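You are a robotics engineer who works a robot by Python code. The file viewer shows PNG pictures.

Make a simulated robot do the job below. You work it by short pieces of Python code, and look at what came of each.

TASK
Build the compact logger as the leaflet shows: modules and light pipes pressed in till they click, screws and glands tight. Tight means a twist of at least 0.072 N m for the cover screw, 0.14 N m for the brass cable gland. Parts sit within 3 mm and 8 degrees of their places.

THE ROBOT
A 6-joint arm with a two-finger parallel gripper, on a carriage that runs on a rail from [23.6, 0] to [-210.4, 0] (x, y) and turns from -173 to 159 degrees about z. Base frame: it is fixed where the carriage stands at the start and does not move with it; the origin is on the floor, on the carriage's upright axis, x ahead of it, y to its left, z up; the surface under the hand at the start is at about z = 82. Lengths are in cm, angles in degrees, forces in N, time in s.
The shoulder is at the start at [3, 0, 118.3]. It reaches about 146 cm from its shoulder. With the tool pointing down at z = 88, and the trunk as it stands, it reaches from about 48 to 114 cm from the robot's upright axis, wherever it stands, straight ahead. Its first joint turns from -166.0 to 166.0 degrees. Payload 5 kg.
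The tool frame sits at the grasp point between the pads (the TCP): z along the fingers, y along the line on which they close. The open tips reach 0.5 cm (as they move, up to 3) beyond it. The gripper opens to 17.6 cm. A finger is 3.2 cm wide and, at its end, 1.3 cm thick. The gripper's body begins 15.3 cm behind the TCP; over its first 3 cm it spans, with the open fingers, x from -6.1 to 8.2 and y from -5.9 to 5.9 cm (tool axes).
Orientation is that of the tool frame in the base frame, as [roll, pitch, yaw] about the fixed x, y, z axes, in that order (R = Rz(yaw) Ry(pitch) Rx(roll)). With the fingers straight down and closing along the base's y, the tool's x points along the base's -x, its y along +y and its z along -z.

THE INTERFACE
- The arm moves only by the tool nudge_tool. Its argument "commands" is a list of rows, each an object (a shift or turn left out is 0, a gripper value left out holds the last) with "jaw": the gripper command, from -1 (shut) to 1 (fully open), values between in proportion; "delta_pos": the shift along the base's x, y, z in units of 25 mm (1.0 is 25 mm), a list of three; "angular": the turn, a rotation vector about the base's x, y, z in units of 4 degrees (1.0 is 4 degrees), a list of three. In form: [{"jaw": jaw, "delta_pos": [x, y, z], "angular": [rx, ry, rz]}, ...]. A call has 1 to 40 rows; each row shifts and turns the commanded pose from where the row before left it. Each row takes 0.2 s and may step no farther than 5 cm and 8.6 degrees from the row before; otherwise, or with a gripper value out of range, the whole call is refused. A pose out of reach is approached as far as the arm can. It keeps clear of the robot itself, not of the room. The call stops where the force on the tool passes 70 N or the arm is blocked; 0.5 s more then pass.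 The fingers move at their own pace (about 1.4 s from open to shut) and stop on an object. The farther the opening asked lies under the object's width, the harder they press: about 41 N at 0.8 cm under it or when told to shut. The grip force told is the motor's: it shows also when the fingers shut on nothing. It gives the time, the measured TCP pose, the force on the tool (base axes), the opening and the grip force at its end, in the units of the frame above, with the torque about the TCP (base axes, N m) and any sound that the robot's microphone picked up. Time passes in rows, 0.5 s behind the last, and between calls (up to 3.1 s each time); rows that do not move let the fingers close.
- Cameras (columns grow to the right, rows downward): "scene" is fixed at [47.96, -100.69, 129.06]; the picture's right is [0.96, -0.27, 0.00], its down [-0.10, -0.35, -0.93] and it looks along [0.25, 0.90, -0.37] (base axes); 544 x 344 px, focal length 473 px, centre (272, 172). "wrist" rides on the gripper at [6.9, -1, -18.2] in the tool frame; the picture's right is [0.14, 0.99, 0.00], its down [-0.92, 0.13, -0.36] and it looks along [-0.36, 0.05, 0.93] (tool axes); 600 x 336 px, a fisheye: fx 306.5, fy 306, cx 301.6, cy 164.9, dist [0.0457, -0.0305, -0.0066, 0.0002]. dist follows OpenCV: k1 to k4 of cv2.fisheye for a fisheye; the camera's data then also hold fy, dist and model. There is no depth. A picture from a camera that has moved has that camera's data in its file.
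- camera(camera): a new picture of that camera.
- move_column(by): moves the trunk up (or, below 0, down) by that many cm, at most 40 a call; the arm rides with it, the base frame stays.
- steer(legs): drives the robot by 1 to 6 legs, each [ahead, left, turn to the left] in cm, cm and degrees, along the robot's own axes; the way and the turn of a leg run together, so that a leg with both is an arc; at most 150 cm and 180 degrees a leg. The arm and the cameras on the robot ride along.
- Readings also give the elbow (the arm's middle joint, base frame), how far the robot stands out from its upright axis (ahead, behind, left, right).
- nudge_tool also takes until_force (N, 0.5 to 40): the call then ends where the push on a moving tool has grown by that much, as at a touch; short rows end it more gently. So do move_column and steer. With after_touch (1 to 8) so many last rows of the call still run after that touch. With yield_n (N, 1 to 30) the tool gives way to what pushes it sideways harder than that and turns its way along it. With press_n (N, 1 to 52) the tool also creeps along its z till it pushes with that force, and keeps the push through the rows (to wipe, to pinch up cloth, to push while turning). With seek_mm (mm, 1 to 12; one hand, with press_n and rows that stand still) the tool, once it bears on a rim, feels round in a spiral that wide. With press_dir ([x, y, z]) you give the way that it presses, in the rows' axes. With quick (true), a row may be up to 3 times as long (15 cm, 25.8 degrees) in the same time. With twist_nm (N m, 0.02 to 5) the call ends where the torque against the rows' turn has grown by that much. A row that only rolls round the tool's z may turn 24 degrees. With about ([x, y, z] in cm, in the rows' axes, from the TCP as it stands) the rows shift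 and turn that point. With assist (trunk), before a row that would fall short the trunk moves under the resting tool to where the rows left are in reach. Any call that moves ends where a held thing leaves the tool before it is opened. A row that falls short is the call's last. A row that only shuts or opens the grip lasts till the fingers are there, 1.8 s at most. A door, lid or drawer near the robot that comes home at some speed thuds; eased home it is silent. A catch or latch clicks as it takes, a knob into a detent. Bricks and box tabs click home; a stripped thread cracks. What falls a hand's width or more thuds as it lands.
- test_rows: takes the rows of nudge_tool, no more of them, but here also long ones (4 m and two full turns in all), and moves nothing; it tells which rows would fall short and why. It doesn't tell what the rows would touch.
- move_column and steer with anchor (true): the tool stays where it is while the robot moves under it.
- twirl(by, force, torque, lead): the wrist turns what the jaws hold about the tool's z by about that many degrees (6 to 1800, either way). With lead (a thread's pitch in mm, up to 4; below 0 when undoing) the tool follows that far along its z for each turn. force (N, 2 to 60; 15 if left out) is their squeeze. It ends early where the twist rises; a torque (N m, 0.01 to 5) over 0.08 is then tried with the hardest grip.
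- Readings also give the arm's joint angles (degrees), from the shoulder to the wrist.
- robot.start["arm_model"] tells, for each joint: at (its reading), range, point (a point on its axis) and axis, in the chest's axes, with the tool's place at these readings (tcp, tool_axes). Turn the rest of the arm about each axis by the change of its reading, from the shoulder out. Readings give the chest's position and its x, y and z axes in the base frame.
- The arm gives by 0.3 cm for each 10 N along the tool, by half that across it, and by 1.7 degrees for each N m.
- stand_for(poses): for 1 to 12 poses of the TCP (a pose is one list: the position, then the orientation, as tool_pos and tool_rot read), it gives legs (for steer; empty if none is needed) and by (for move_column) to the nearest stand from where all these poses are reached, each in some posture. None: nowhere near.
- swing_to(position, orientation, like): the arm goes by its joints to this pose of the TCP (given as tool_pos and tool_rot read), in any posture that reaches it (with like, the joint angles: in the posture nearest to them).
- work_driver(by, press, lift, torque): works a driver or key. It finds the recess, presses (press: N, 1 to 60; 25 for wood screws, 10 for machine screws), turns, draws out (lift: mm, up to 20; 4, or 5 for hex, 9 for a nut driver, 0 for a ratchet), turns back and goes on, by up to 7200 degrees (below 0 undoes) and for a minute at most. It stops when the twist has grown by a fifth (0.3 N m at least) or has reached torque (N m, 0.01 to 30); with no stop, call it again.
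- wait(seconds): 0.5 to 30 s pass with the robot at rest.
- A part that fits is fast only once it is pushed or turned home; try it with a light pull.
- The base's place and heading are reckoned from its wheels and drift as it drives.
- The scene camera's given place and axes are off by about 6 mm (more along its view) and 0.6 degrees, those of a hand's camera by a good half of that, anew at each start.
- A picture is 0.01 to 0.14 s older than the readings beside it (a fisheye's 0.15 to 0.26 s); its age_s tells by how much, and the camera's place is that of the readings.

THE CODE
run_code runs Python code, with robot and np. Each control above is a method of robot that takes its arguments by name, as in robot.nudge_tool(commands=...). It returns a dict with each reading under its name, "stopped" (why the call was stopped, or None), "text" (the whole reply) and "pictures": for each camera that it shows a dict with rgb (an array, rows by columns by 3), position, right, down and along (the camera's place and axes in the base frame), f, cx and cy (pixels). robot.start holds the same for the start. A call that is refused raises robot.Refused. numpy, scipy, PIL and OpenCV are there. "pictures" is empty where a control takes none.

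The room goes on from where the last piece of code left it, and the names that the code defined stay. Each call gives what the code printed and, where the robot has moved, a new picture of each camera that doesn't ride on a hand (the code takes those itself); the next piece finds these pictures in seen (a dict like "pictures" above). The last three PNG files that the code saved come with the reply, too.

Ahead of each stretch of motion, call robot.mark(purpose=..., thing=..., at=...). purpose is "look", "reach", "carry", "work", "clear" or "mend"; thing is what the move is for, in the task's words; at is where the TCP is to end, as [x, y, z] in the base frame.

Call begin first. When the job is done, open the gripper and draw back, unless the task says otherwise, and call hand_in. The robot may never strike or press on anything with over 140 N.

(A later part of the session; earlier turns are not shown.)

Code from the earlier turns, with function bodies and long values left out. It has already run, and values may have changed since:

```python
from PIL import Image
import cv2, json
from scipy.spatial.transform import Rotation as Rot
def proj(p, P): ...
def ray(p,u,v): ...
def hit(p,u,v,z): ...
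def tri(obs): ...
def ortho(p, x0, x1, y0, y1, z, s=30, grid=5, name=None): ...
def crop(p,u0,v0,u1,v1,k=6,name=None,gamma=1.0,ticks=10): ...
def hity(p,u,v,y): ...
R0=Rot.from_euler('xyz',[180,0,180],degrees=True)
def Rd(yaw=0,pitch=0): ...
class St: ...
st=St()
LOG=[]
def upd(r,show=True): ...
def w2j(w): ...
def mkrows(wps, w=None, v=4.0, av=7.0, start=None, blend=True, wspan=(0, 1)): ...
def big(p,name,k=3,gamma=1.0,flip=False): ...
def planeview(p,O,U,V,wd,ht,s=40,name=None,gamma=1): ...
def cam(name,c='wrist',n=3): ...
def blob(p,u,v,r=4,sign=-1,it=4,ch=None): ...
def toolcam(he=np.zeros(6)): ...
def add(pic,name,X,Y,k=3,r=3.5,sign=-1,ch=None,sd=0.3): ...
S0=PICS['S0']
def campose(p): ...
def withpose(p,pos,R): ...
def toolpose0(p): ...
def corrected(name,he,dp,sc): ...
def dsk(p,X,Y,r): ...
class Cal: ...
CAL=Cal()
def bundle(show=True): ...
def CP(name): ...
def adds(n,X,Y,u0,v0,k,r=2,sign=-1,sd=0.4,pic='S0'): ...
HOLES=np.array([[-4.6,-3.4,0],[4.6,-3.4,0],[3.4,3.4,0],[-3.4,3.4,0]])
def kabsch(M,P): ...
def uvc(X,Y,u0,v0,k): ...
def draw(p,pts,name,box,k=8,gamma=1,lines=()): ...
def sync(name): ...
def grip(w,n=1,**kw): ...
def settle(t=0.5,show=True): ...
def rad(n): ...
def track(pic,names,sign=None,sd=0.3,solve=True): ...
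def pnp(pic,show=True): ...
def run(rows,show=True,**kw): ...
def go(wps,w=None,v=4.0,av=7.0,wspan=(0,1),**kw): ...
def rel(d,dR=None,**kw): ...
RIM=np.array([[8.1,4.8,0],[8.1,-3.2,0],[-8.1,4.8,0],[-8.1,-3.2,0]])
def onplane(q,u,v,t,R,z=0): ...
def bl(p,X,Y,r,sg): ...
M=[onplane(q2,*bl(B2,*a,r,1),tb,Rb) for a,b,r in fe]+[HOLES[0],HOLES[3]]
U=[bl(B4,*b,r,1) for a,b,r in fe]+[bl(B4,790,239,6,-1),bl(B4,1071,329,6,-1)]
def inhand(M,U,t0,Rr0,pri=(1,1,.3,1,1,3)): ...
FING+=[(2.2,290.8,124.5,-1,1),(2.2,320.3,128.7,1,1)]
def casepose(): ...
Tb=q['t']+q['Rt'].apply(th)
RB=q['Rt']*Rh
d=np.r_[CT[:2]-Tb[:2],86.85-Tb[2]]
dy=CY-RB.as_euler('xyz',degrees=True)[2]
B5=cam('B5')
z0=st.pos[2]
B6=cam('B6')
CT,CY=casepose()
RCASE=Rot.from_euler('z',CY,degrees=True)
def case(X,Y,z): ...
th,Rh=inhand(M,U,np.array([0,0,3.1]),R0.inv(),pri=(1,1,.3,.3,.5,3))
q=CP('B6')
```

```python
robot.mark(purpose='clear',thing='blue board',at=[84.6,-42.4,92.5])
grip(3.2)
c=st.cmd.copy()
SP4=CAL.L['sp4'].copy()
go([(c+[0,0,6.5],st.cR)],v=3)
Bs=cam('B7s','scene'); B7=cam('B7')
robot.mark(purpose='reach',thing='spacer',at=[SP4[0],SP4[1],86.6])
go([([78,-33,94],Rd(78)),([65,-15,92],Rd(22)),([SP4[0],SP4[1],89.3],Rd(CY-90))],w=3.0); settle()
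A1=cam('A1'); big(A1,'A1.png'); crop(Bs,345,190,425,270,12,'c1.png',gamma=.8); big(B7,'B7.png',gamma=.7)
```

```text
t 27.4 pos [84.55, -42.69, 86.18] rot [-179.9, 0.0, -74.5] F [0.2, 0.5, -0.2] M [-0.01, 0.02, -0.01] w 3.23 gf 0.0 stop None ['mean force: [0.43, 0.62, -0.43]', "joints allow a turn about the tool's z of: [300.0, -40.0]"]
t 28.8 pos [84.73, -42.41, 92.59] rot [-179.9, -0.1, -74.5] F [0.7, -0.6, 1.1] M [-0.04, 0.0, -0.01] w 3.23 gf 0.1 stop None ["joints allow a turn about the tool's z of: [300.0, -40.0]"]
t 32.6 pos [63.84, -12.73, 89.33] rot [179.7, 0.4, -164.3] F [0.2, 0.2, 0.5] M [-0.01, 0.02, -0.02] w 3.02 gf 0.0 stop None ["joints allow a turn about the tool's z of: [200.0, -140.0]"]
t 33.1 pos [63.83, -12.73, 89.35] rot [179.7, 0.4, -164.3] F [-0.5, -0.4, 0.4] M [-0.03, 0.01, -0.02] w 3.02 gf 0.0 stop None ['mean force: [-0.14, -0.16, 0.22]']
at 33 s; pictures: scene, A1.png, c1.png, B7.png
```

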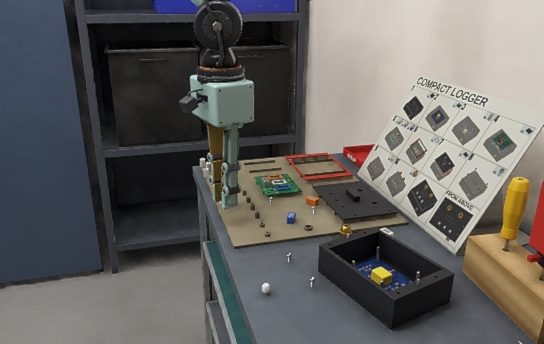

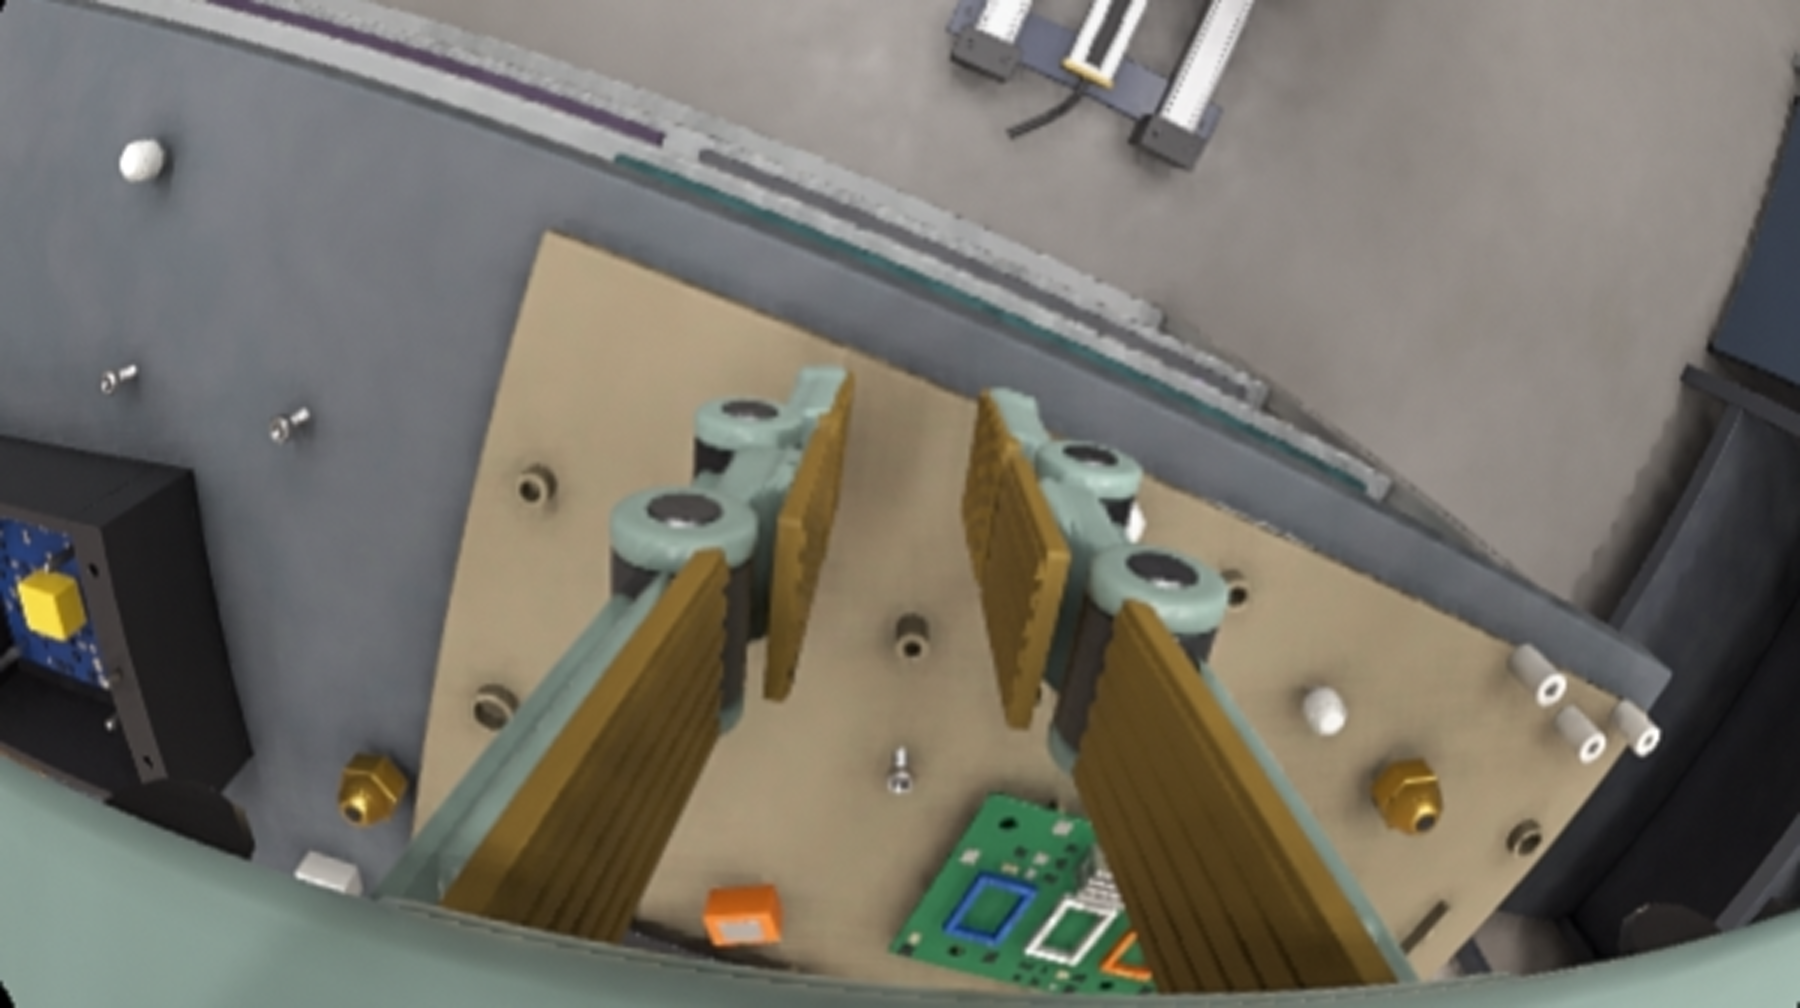

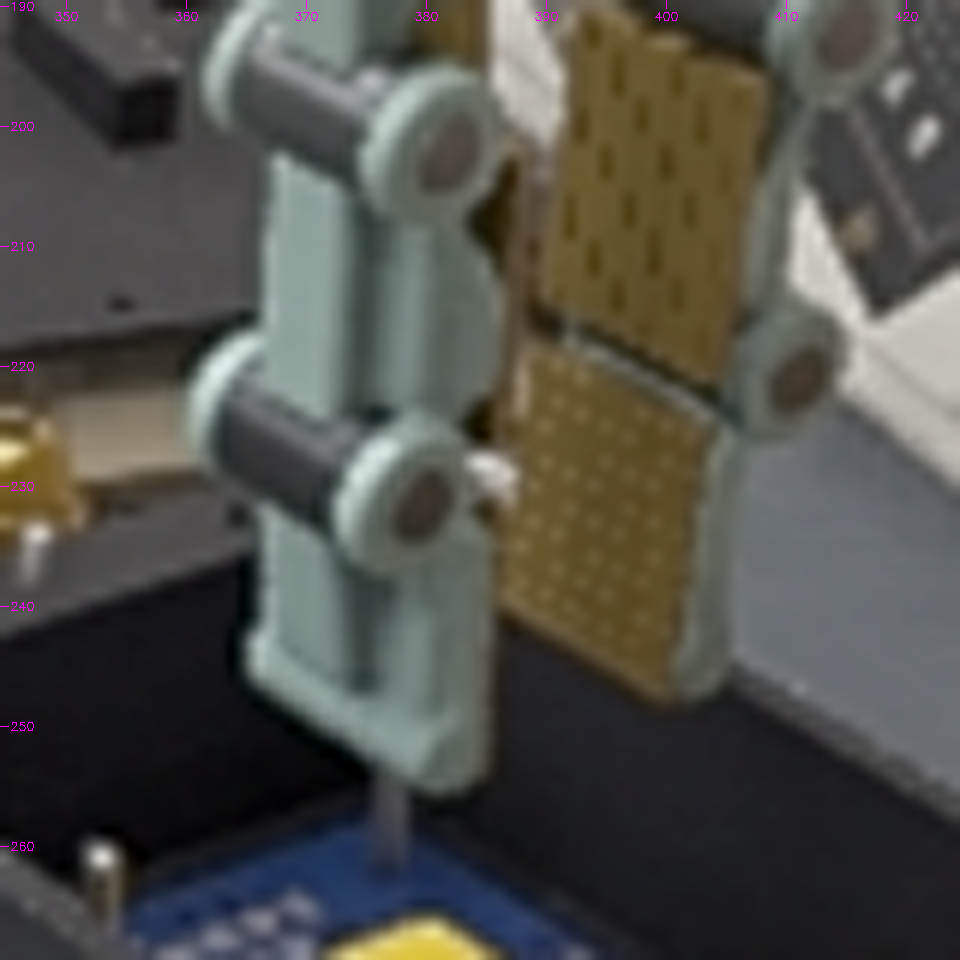

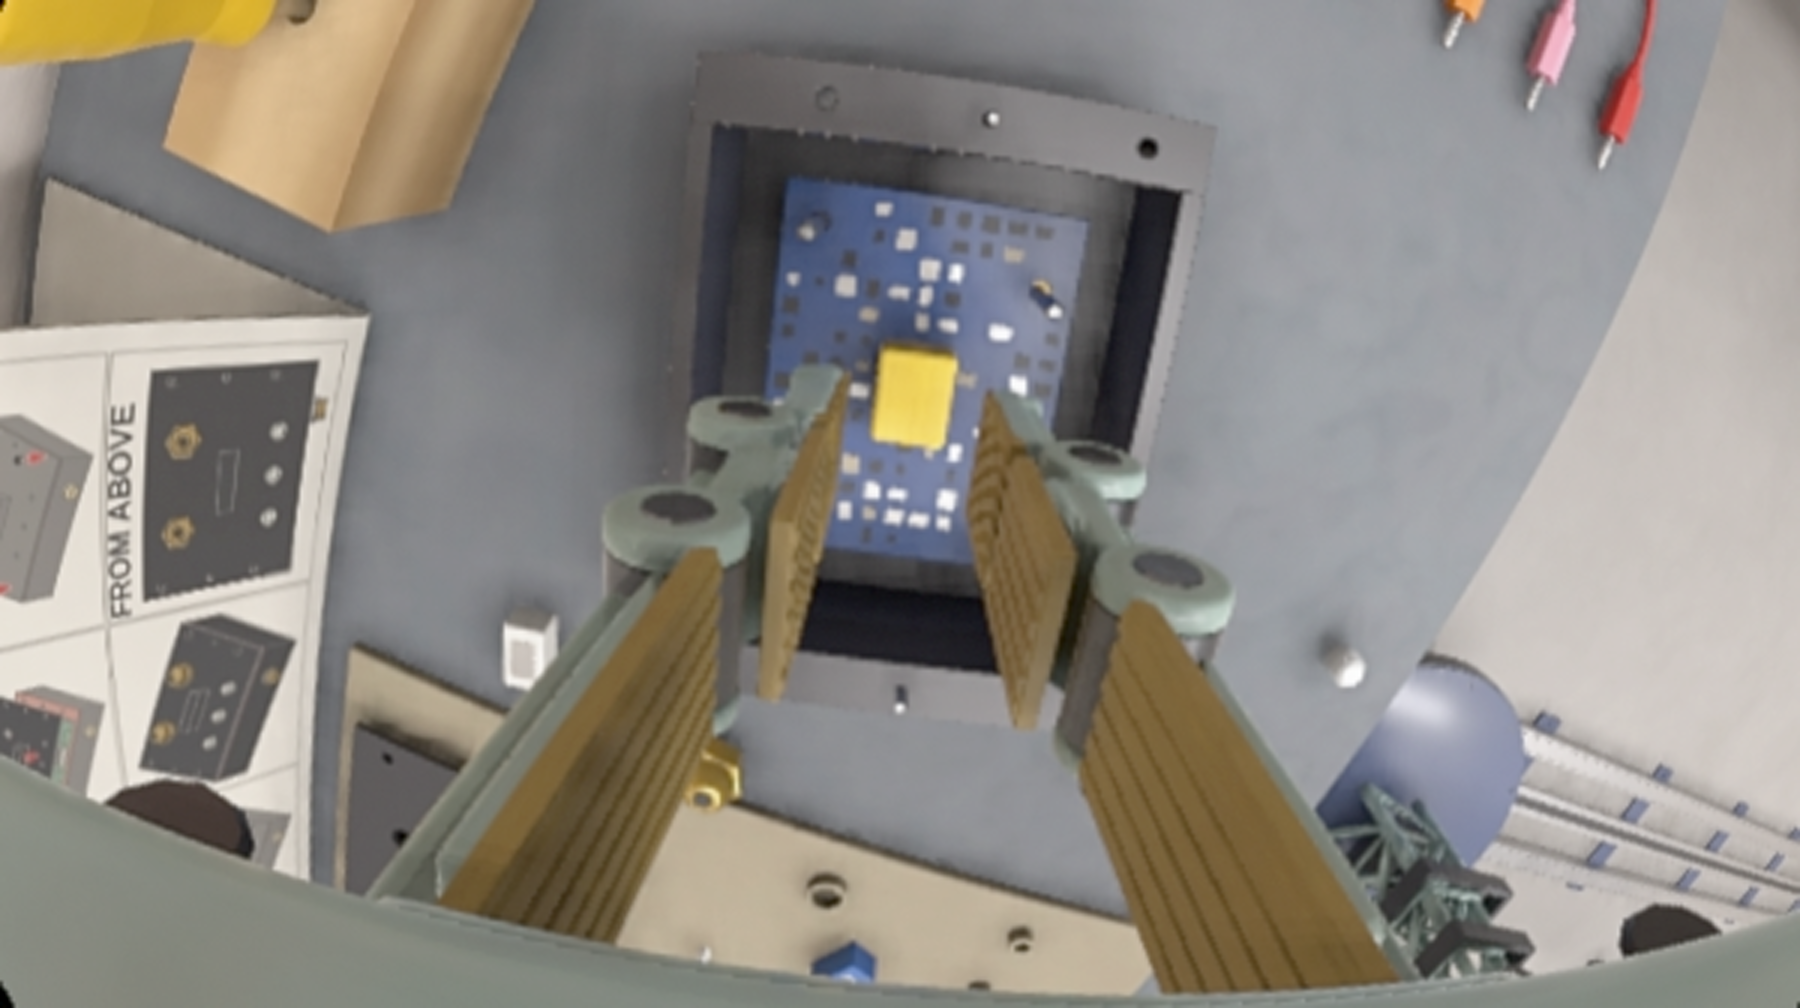

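```python
S1=cam('S1','scene',n=4)
a=crop(S0,185,150,305,300,7); b=crop(S1,185,150,305,300,7); c_=crop(Bs,185,150,305,300,7)
Image.fromarray(np.hstack([a,b])).save('c1.png')
Image.fromarray(c_).save('c2.png')
print(proj(CP('A1'),SP4),proj(CP('S0'),SP4))
for l in LOG[-4:]: print(l['text'])
```

```text
[304.165 137.912] [223.662 209.114]
t: 27.4
tool_pos: [84.55, -42.69, 86.18]
tool_rot: [-179.9, 0.0, -74.5]
ft_force: [0.2, 0.5, -0.2]
mean force: [0.43, 0.62, -0.43]
moment: [-0.01, 0.02, -0.01]
grip_width: 3.23
grip_force: 0.0
joint angles: [27.6, 56.2, 0.0, 80.6, 0.1, 43.1, -133.1]
elbow: [52.69, -26.17, 150.81]
joints allow a turn about the tool's z of: [300.0, -40.0]
trunk travel left (down, up): [-15.0, 20.0]
robot x, y, heading: [0.27, -0.08, 0.2]
stands out: [91.6, 233.4, 35.2, 51.2]
chest position: [0.01, 0.03, 118.38]
chest axes: [[1.0, -0.0002, 0.0], [0.0002, 1.0, 0.0], [0.0, 0.0, 1.0]]
t: 28.8
tool_pos: [84.73, -42.41, 92.59]
tool_rot: [-179.9, -0.1, -74.5]
ft_force: [0.7, -0.6, 1.1]
moment: [-0.04, 0.0, -0.01]
grip_width: 3.23
grip_force: 0.1
joint angles: [27.5, 52.5, 0.0, 80.0, 0.0, 47.4, -132.9]
elbow: [51.29, -25.12, 154.38]
joints allow a turn about the tool's z of: [300.0, -40.0]
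trunk travel left (down, up): [-15.0, 20.0]
robot x, y, heading: [0.27, -0.08, 0.2]
stands out: [91.7, 233.4, 35.3, 51.0]
chest position: [0.0, 0.04, 118.38]
chest axes: [[1.0, 0.0, 0.0001], [0.0, 1.0, -0.0001], [-0.0001, 0.0001, 1.0]]
t: 32.6
tool_pos: [63.84, -12.73, 89.33]
tool_rot: [179.7, 0.4, -164.3]
ft_force: [0.2, 0.2, 0.5]
moment: [-0.01, 0.02, -0.02]
grip_width: 3.02
grip_force: 0.0
joint angles: [12.0, 38.5, 0.0, 124.6, 1.4, 16.7, -28.9]
elbow: [46.19, -8.9, 166.14]
joints allow a turn about the tool's z of: [200.0, -140.0]
trunk travel left (down, up): [-15.0, 20.0]
robot x, y, heading: [0.27, -0.08, 0.2]
stands out: [70.0, 233.4, 35.2, 24.7]
chest position: [0.02, 0.03, 118.38]
chest axes: [[1.0, 0.0, -0.0001], [0.0, 1.0, 0.0], [0.0001, 0.0, 1.0]]
t: 33.1
tool_pos: [63.83, -12.73, 89.35]
tool_rot: [179.7, 0.4, -164.3]
ft_force: [-0.5, -0.4, 0.4]
mean force: [-0.14, -0.16, 0.22]
moment: [-0.03, 0.01, -0.02]
grip_width: 3.02
grip_force: 0.0
joint angles: [12.0, 38.5, 0.0, 124.6, 1.5, 16.7, -28.9]
elbow: [46.19, -8.9, 166.14]
trunk travel left (down, up): [-15.0, 20.0]
robot x, y, heading: [0.27, -0.08, 0.2]
stands out: [70.0, 233.4, 35.2, 24.7]
chest position: [0.01, 0.03, 118.38]
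chest axes: [[1.0, 0.0, 0.0], [0.0, 1.0, 0.0], [0.0, 0.0, 1.0]]
at 33 s; pictures: c1.png, c2.png
```

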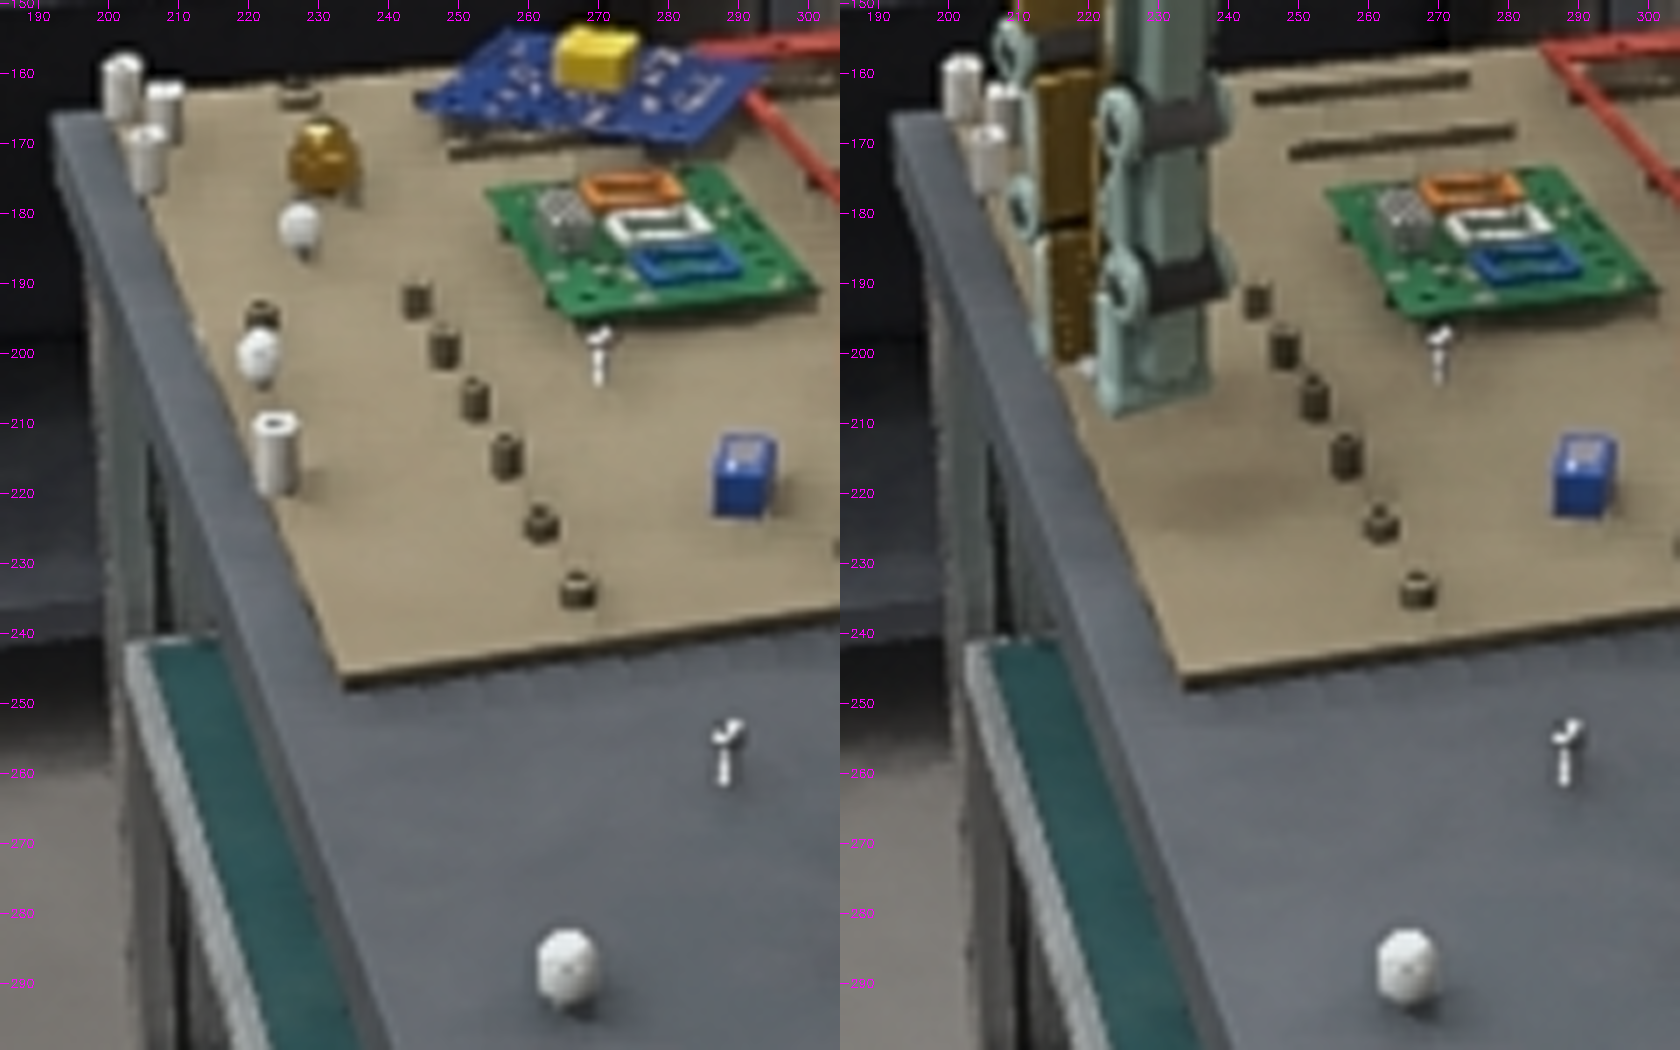

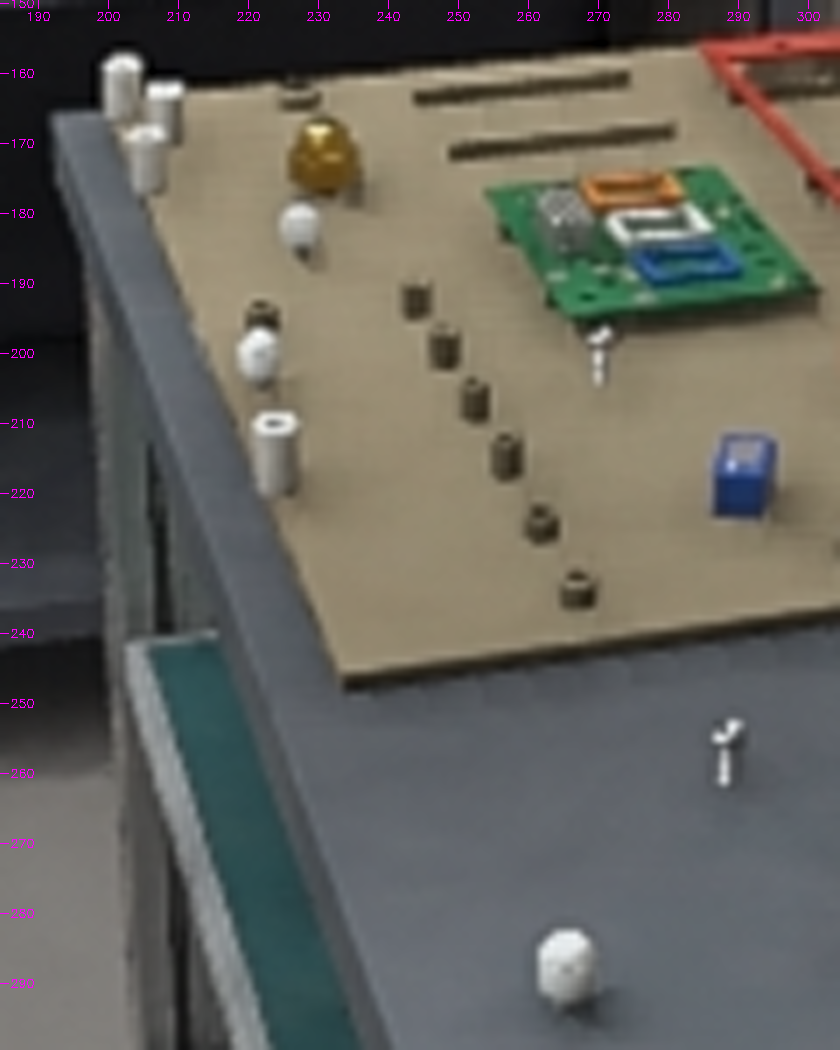

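```python
a=Bs['rgb'].astype(float); b=S1['rgb'].astype(float); b*=np.median(a/(b+1e-3))
d=np.abs(a-b).max(2)
Image.fromarray(cv2.resize(np.clip(d*5,0,255).astype(np.uint8),None,fx=3,fy=3)).save('c1.png')
big(S1,'c2.png',gamma=.8)
crop(A1,180,90,420,280,7,'c3.png',gamma=.8);
```

```text
at 33 s; pictures: c1.png, c2.png, c3.png
```

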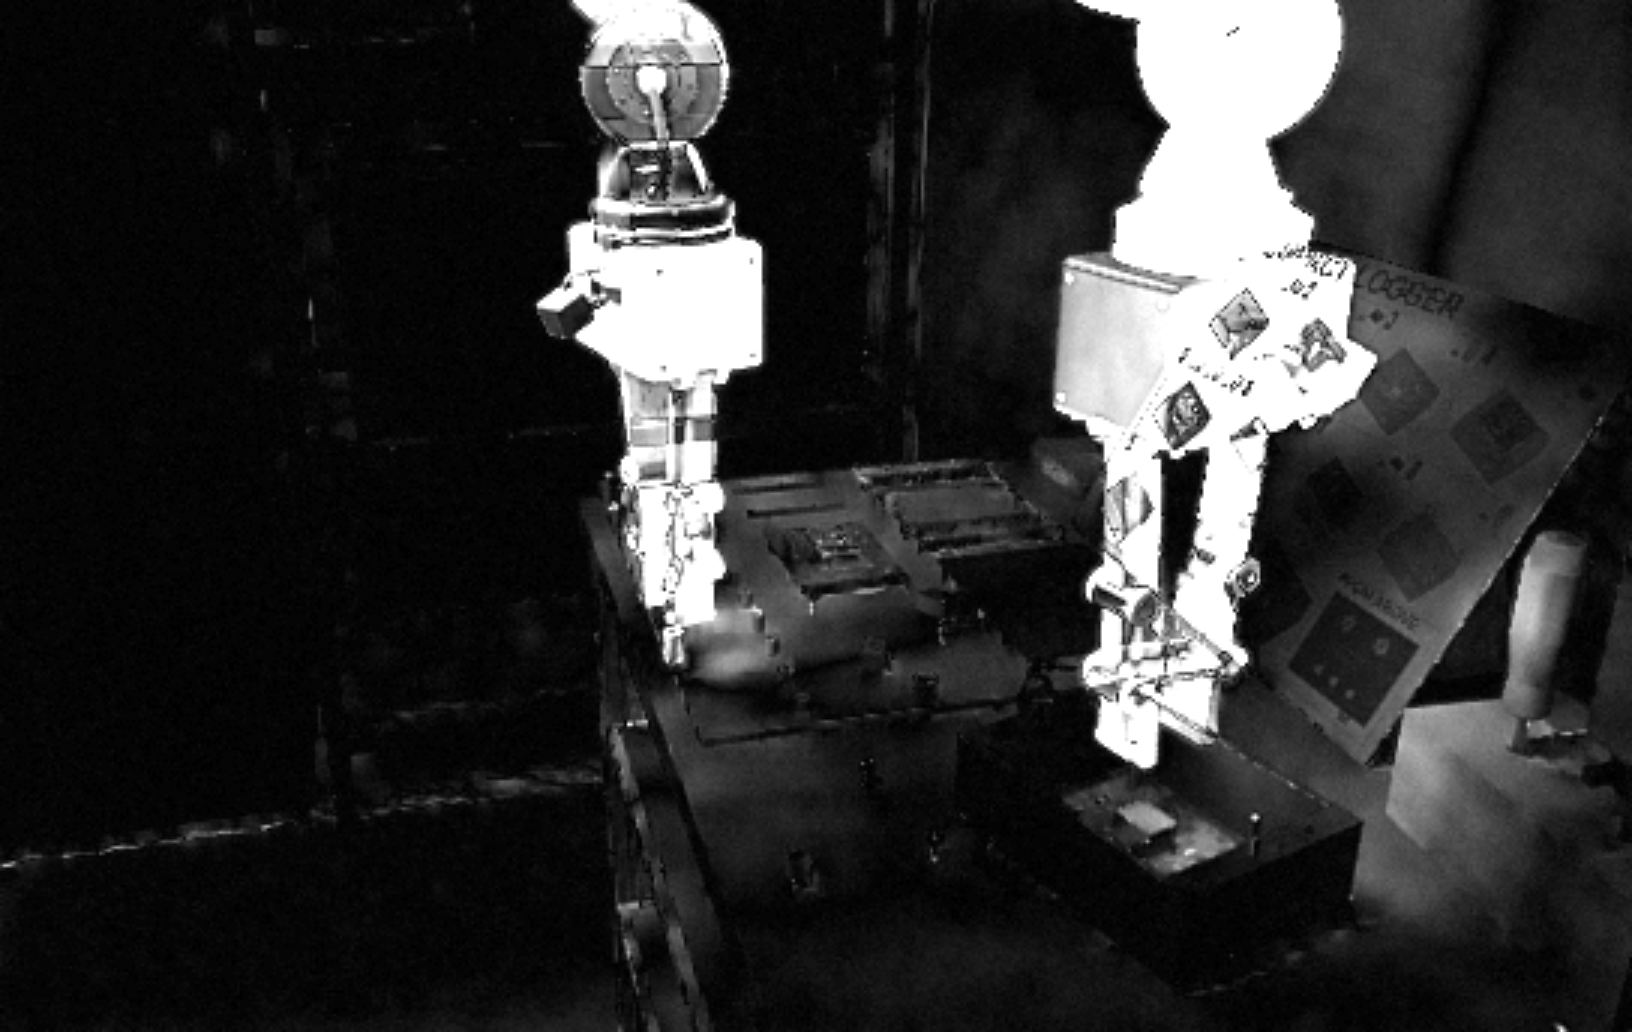

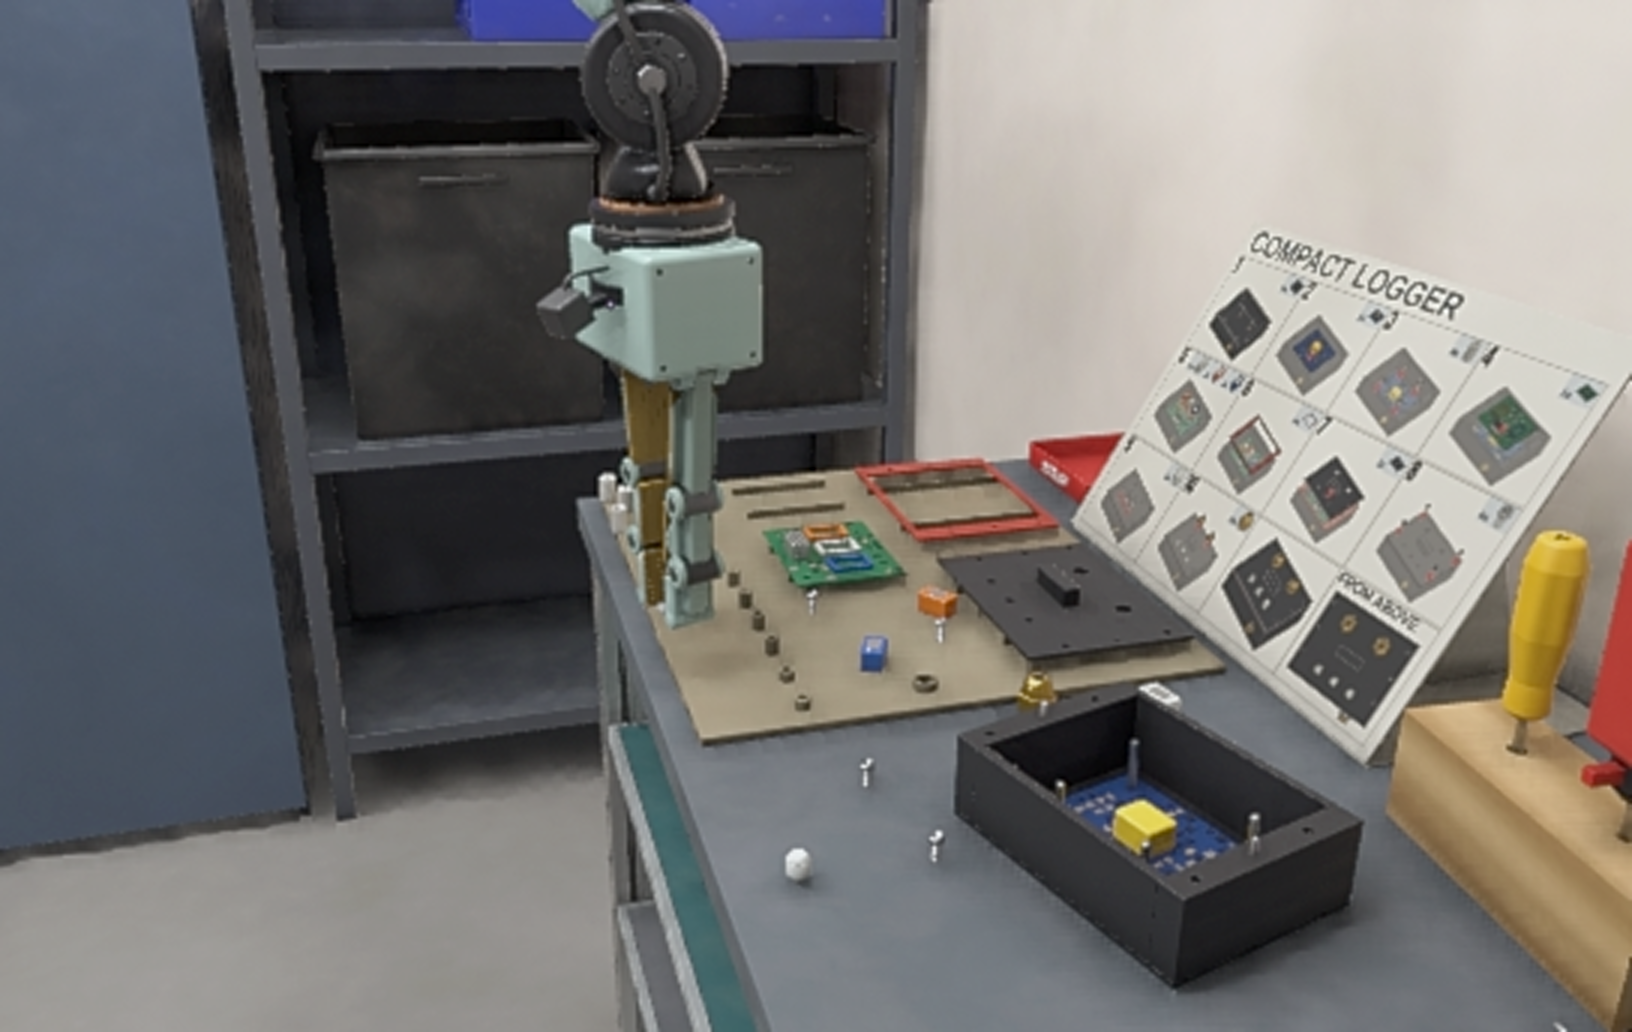

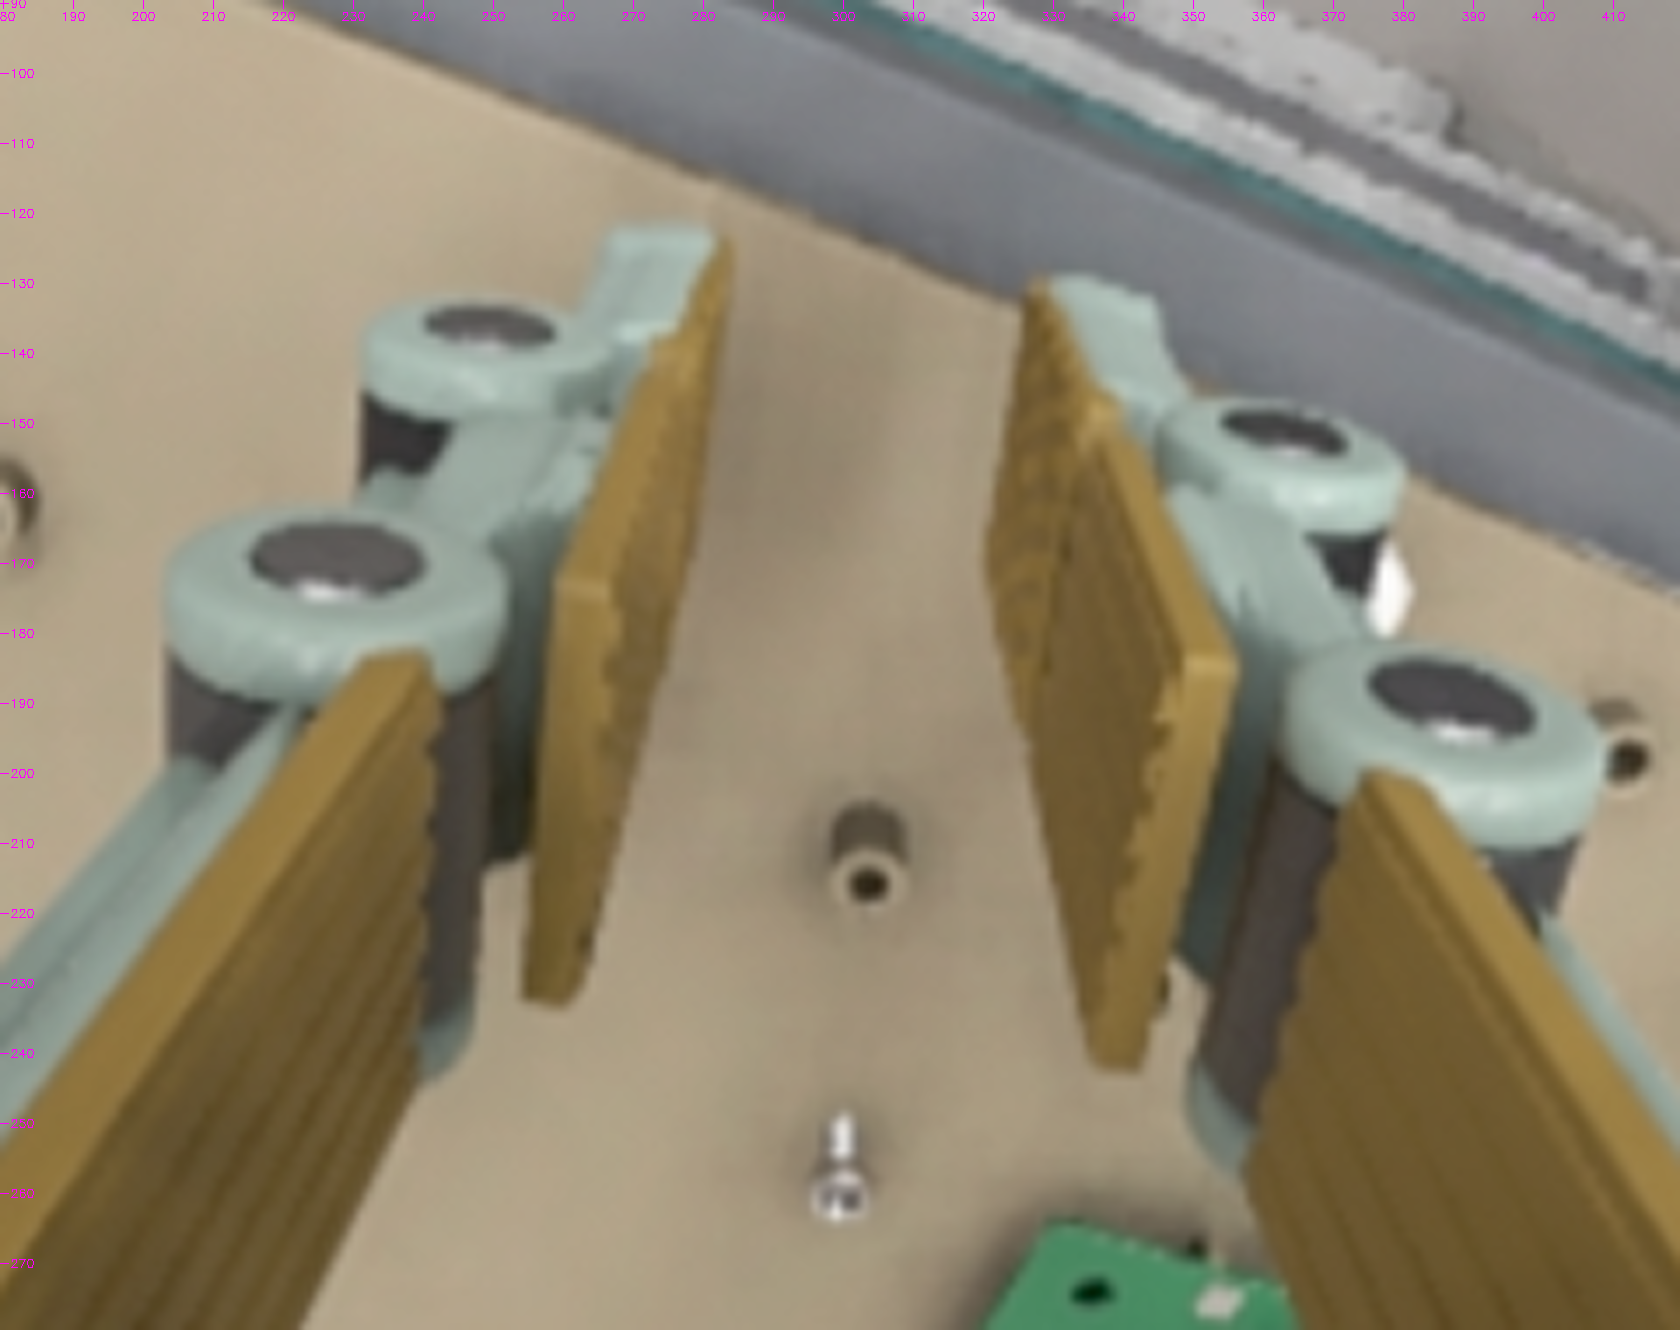

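```python
A1b=cam('A1b',n=6)
crop(A1b,0,0,300,130,6,'c1.png',ticks=20); crop(A1b,300,0,600,240,6,'c2.png',ticks=20)
ortho(CP('A1b'),55,85,-30,24,82.8,s=30,name='o1.png');
for l in LOG:
    if 'sound' in l['text'] or 'thud' in l['text'] or 'hear' in l['text']: print(l['text'])
print(set().union(*[set(l) for l in LOG]))
```

```text
{'chest axes', 'joint angles', 'ft_force', 'trunk travel left (down, up)', 'mean force', 'grip_force', 'tool_pos', 'grip_width', 'tool_rot', 'stopped in row 11', 'chest position', 'stands out', "joints allow a turn about the tool's z of", 'elbow', 't', 'moment', 'robot x, y, heading', 'stopped', 'text'}
at 33 s; pictures: c1.png, c2.png, o1.png
```

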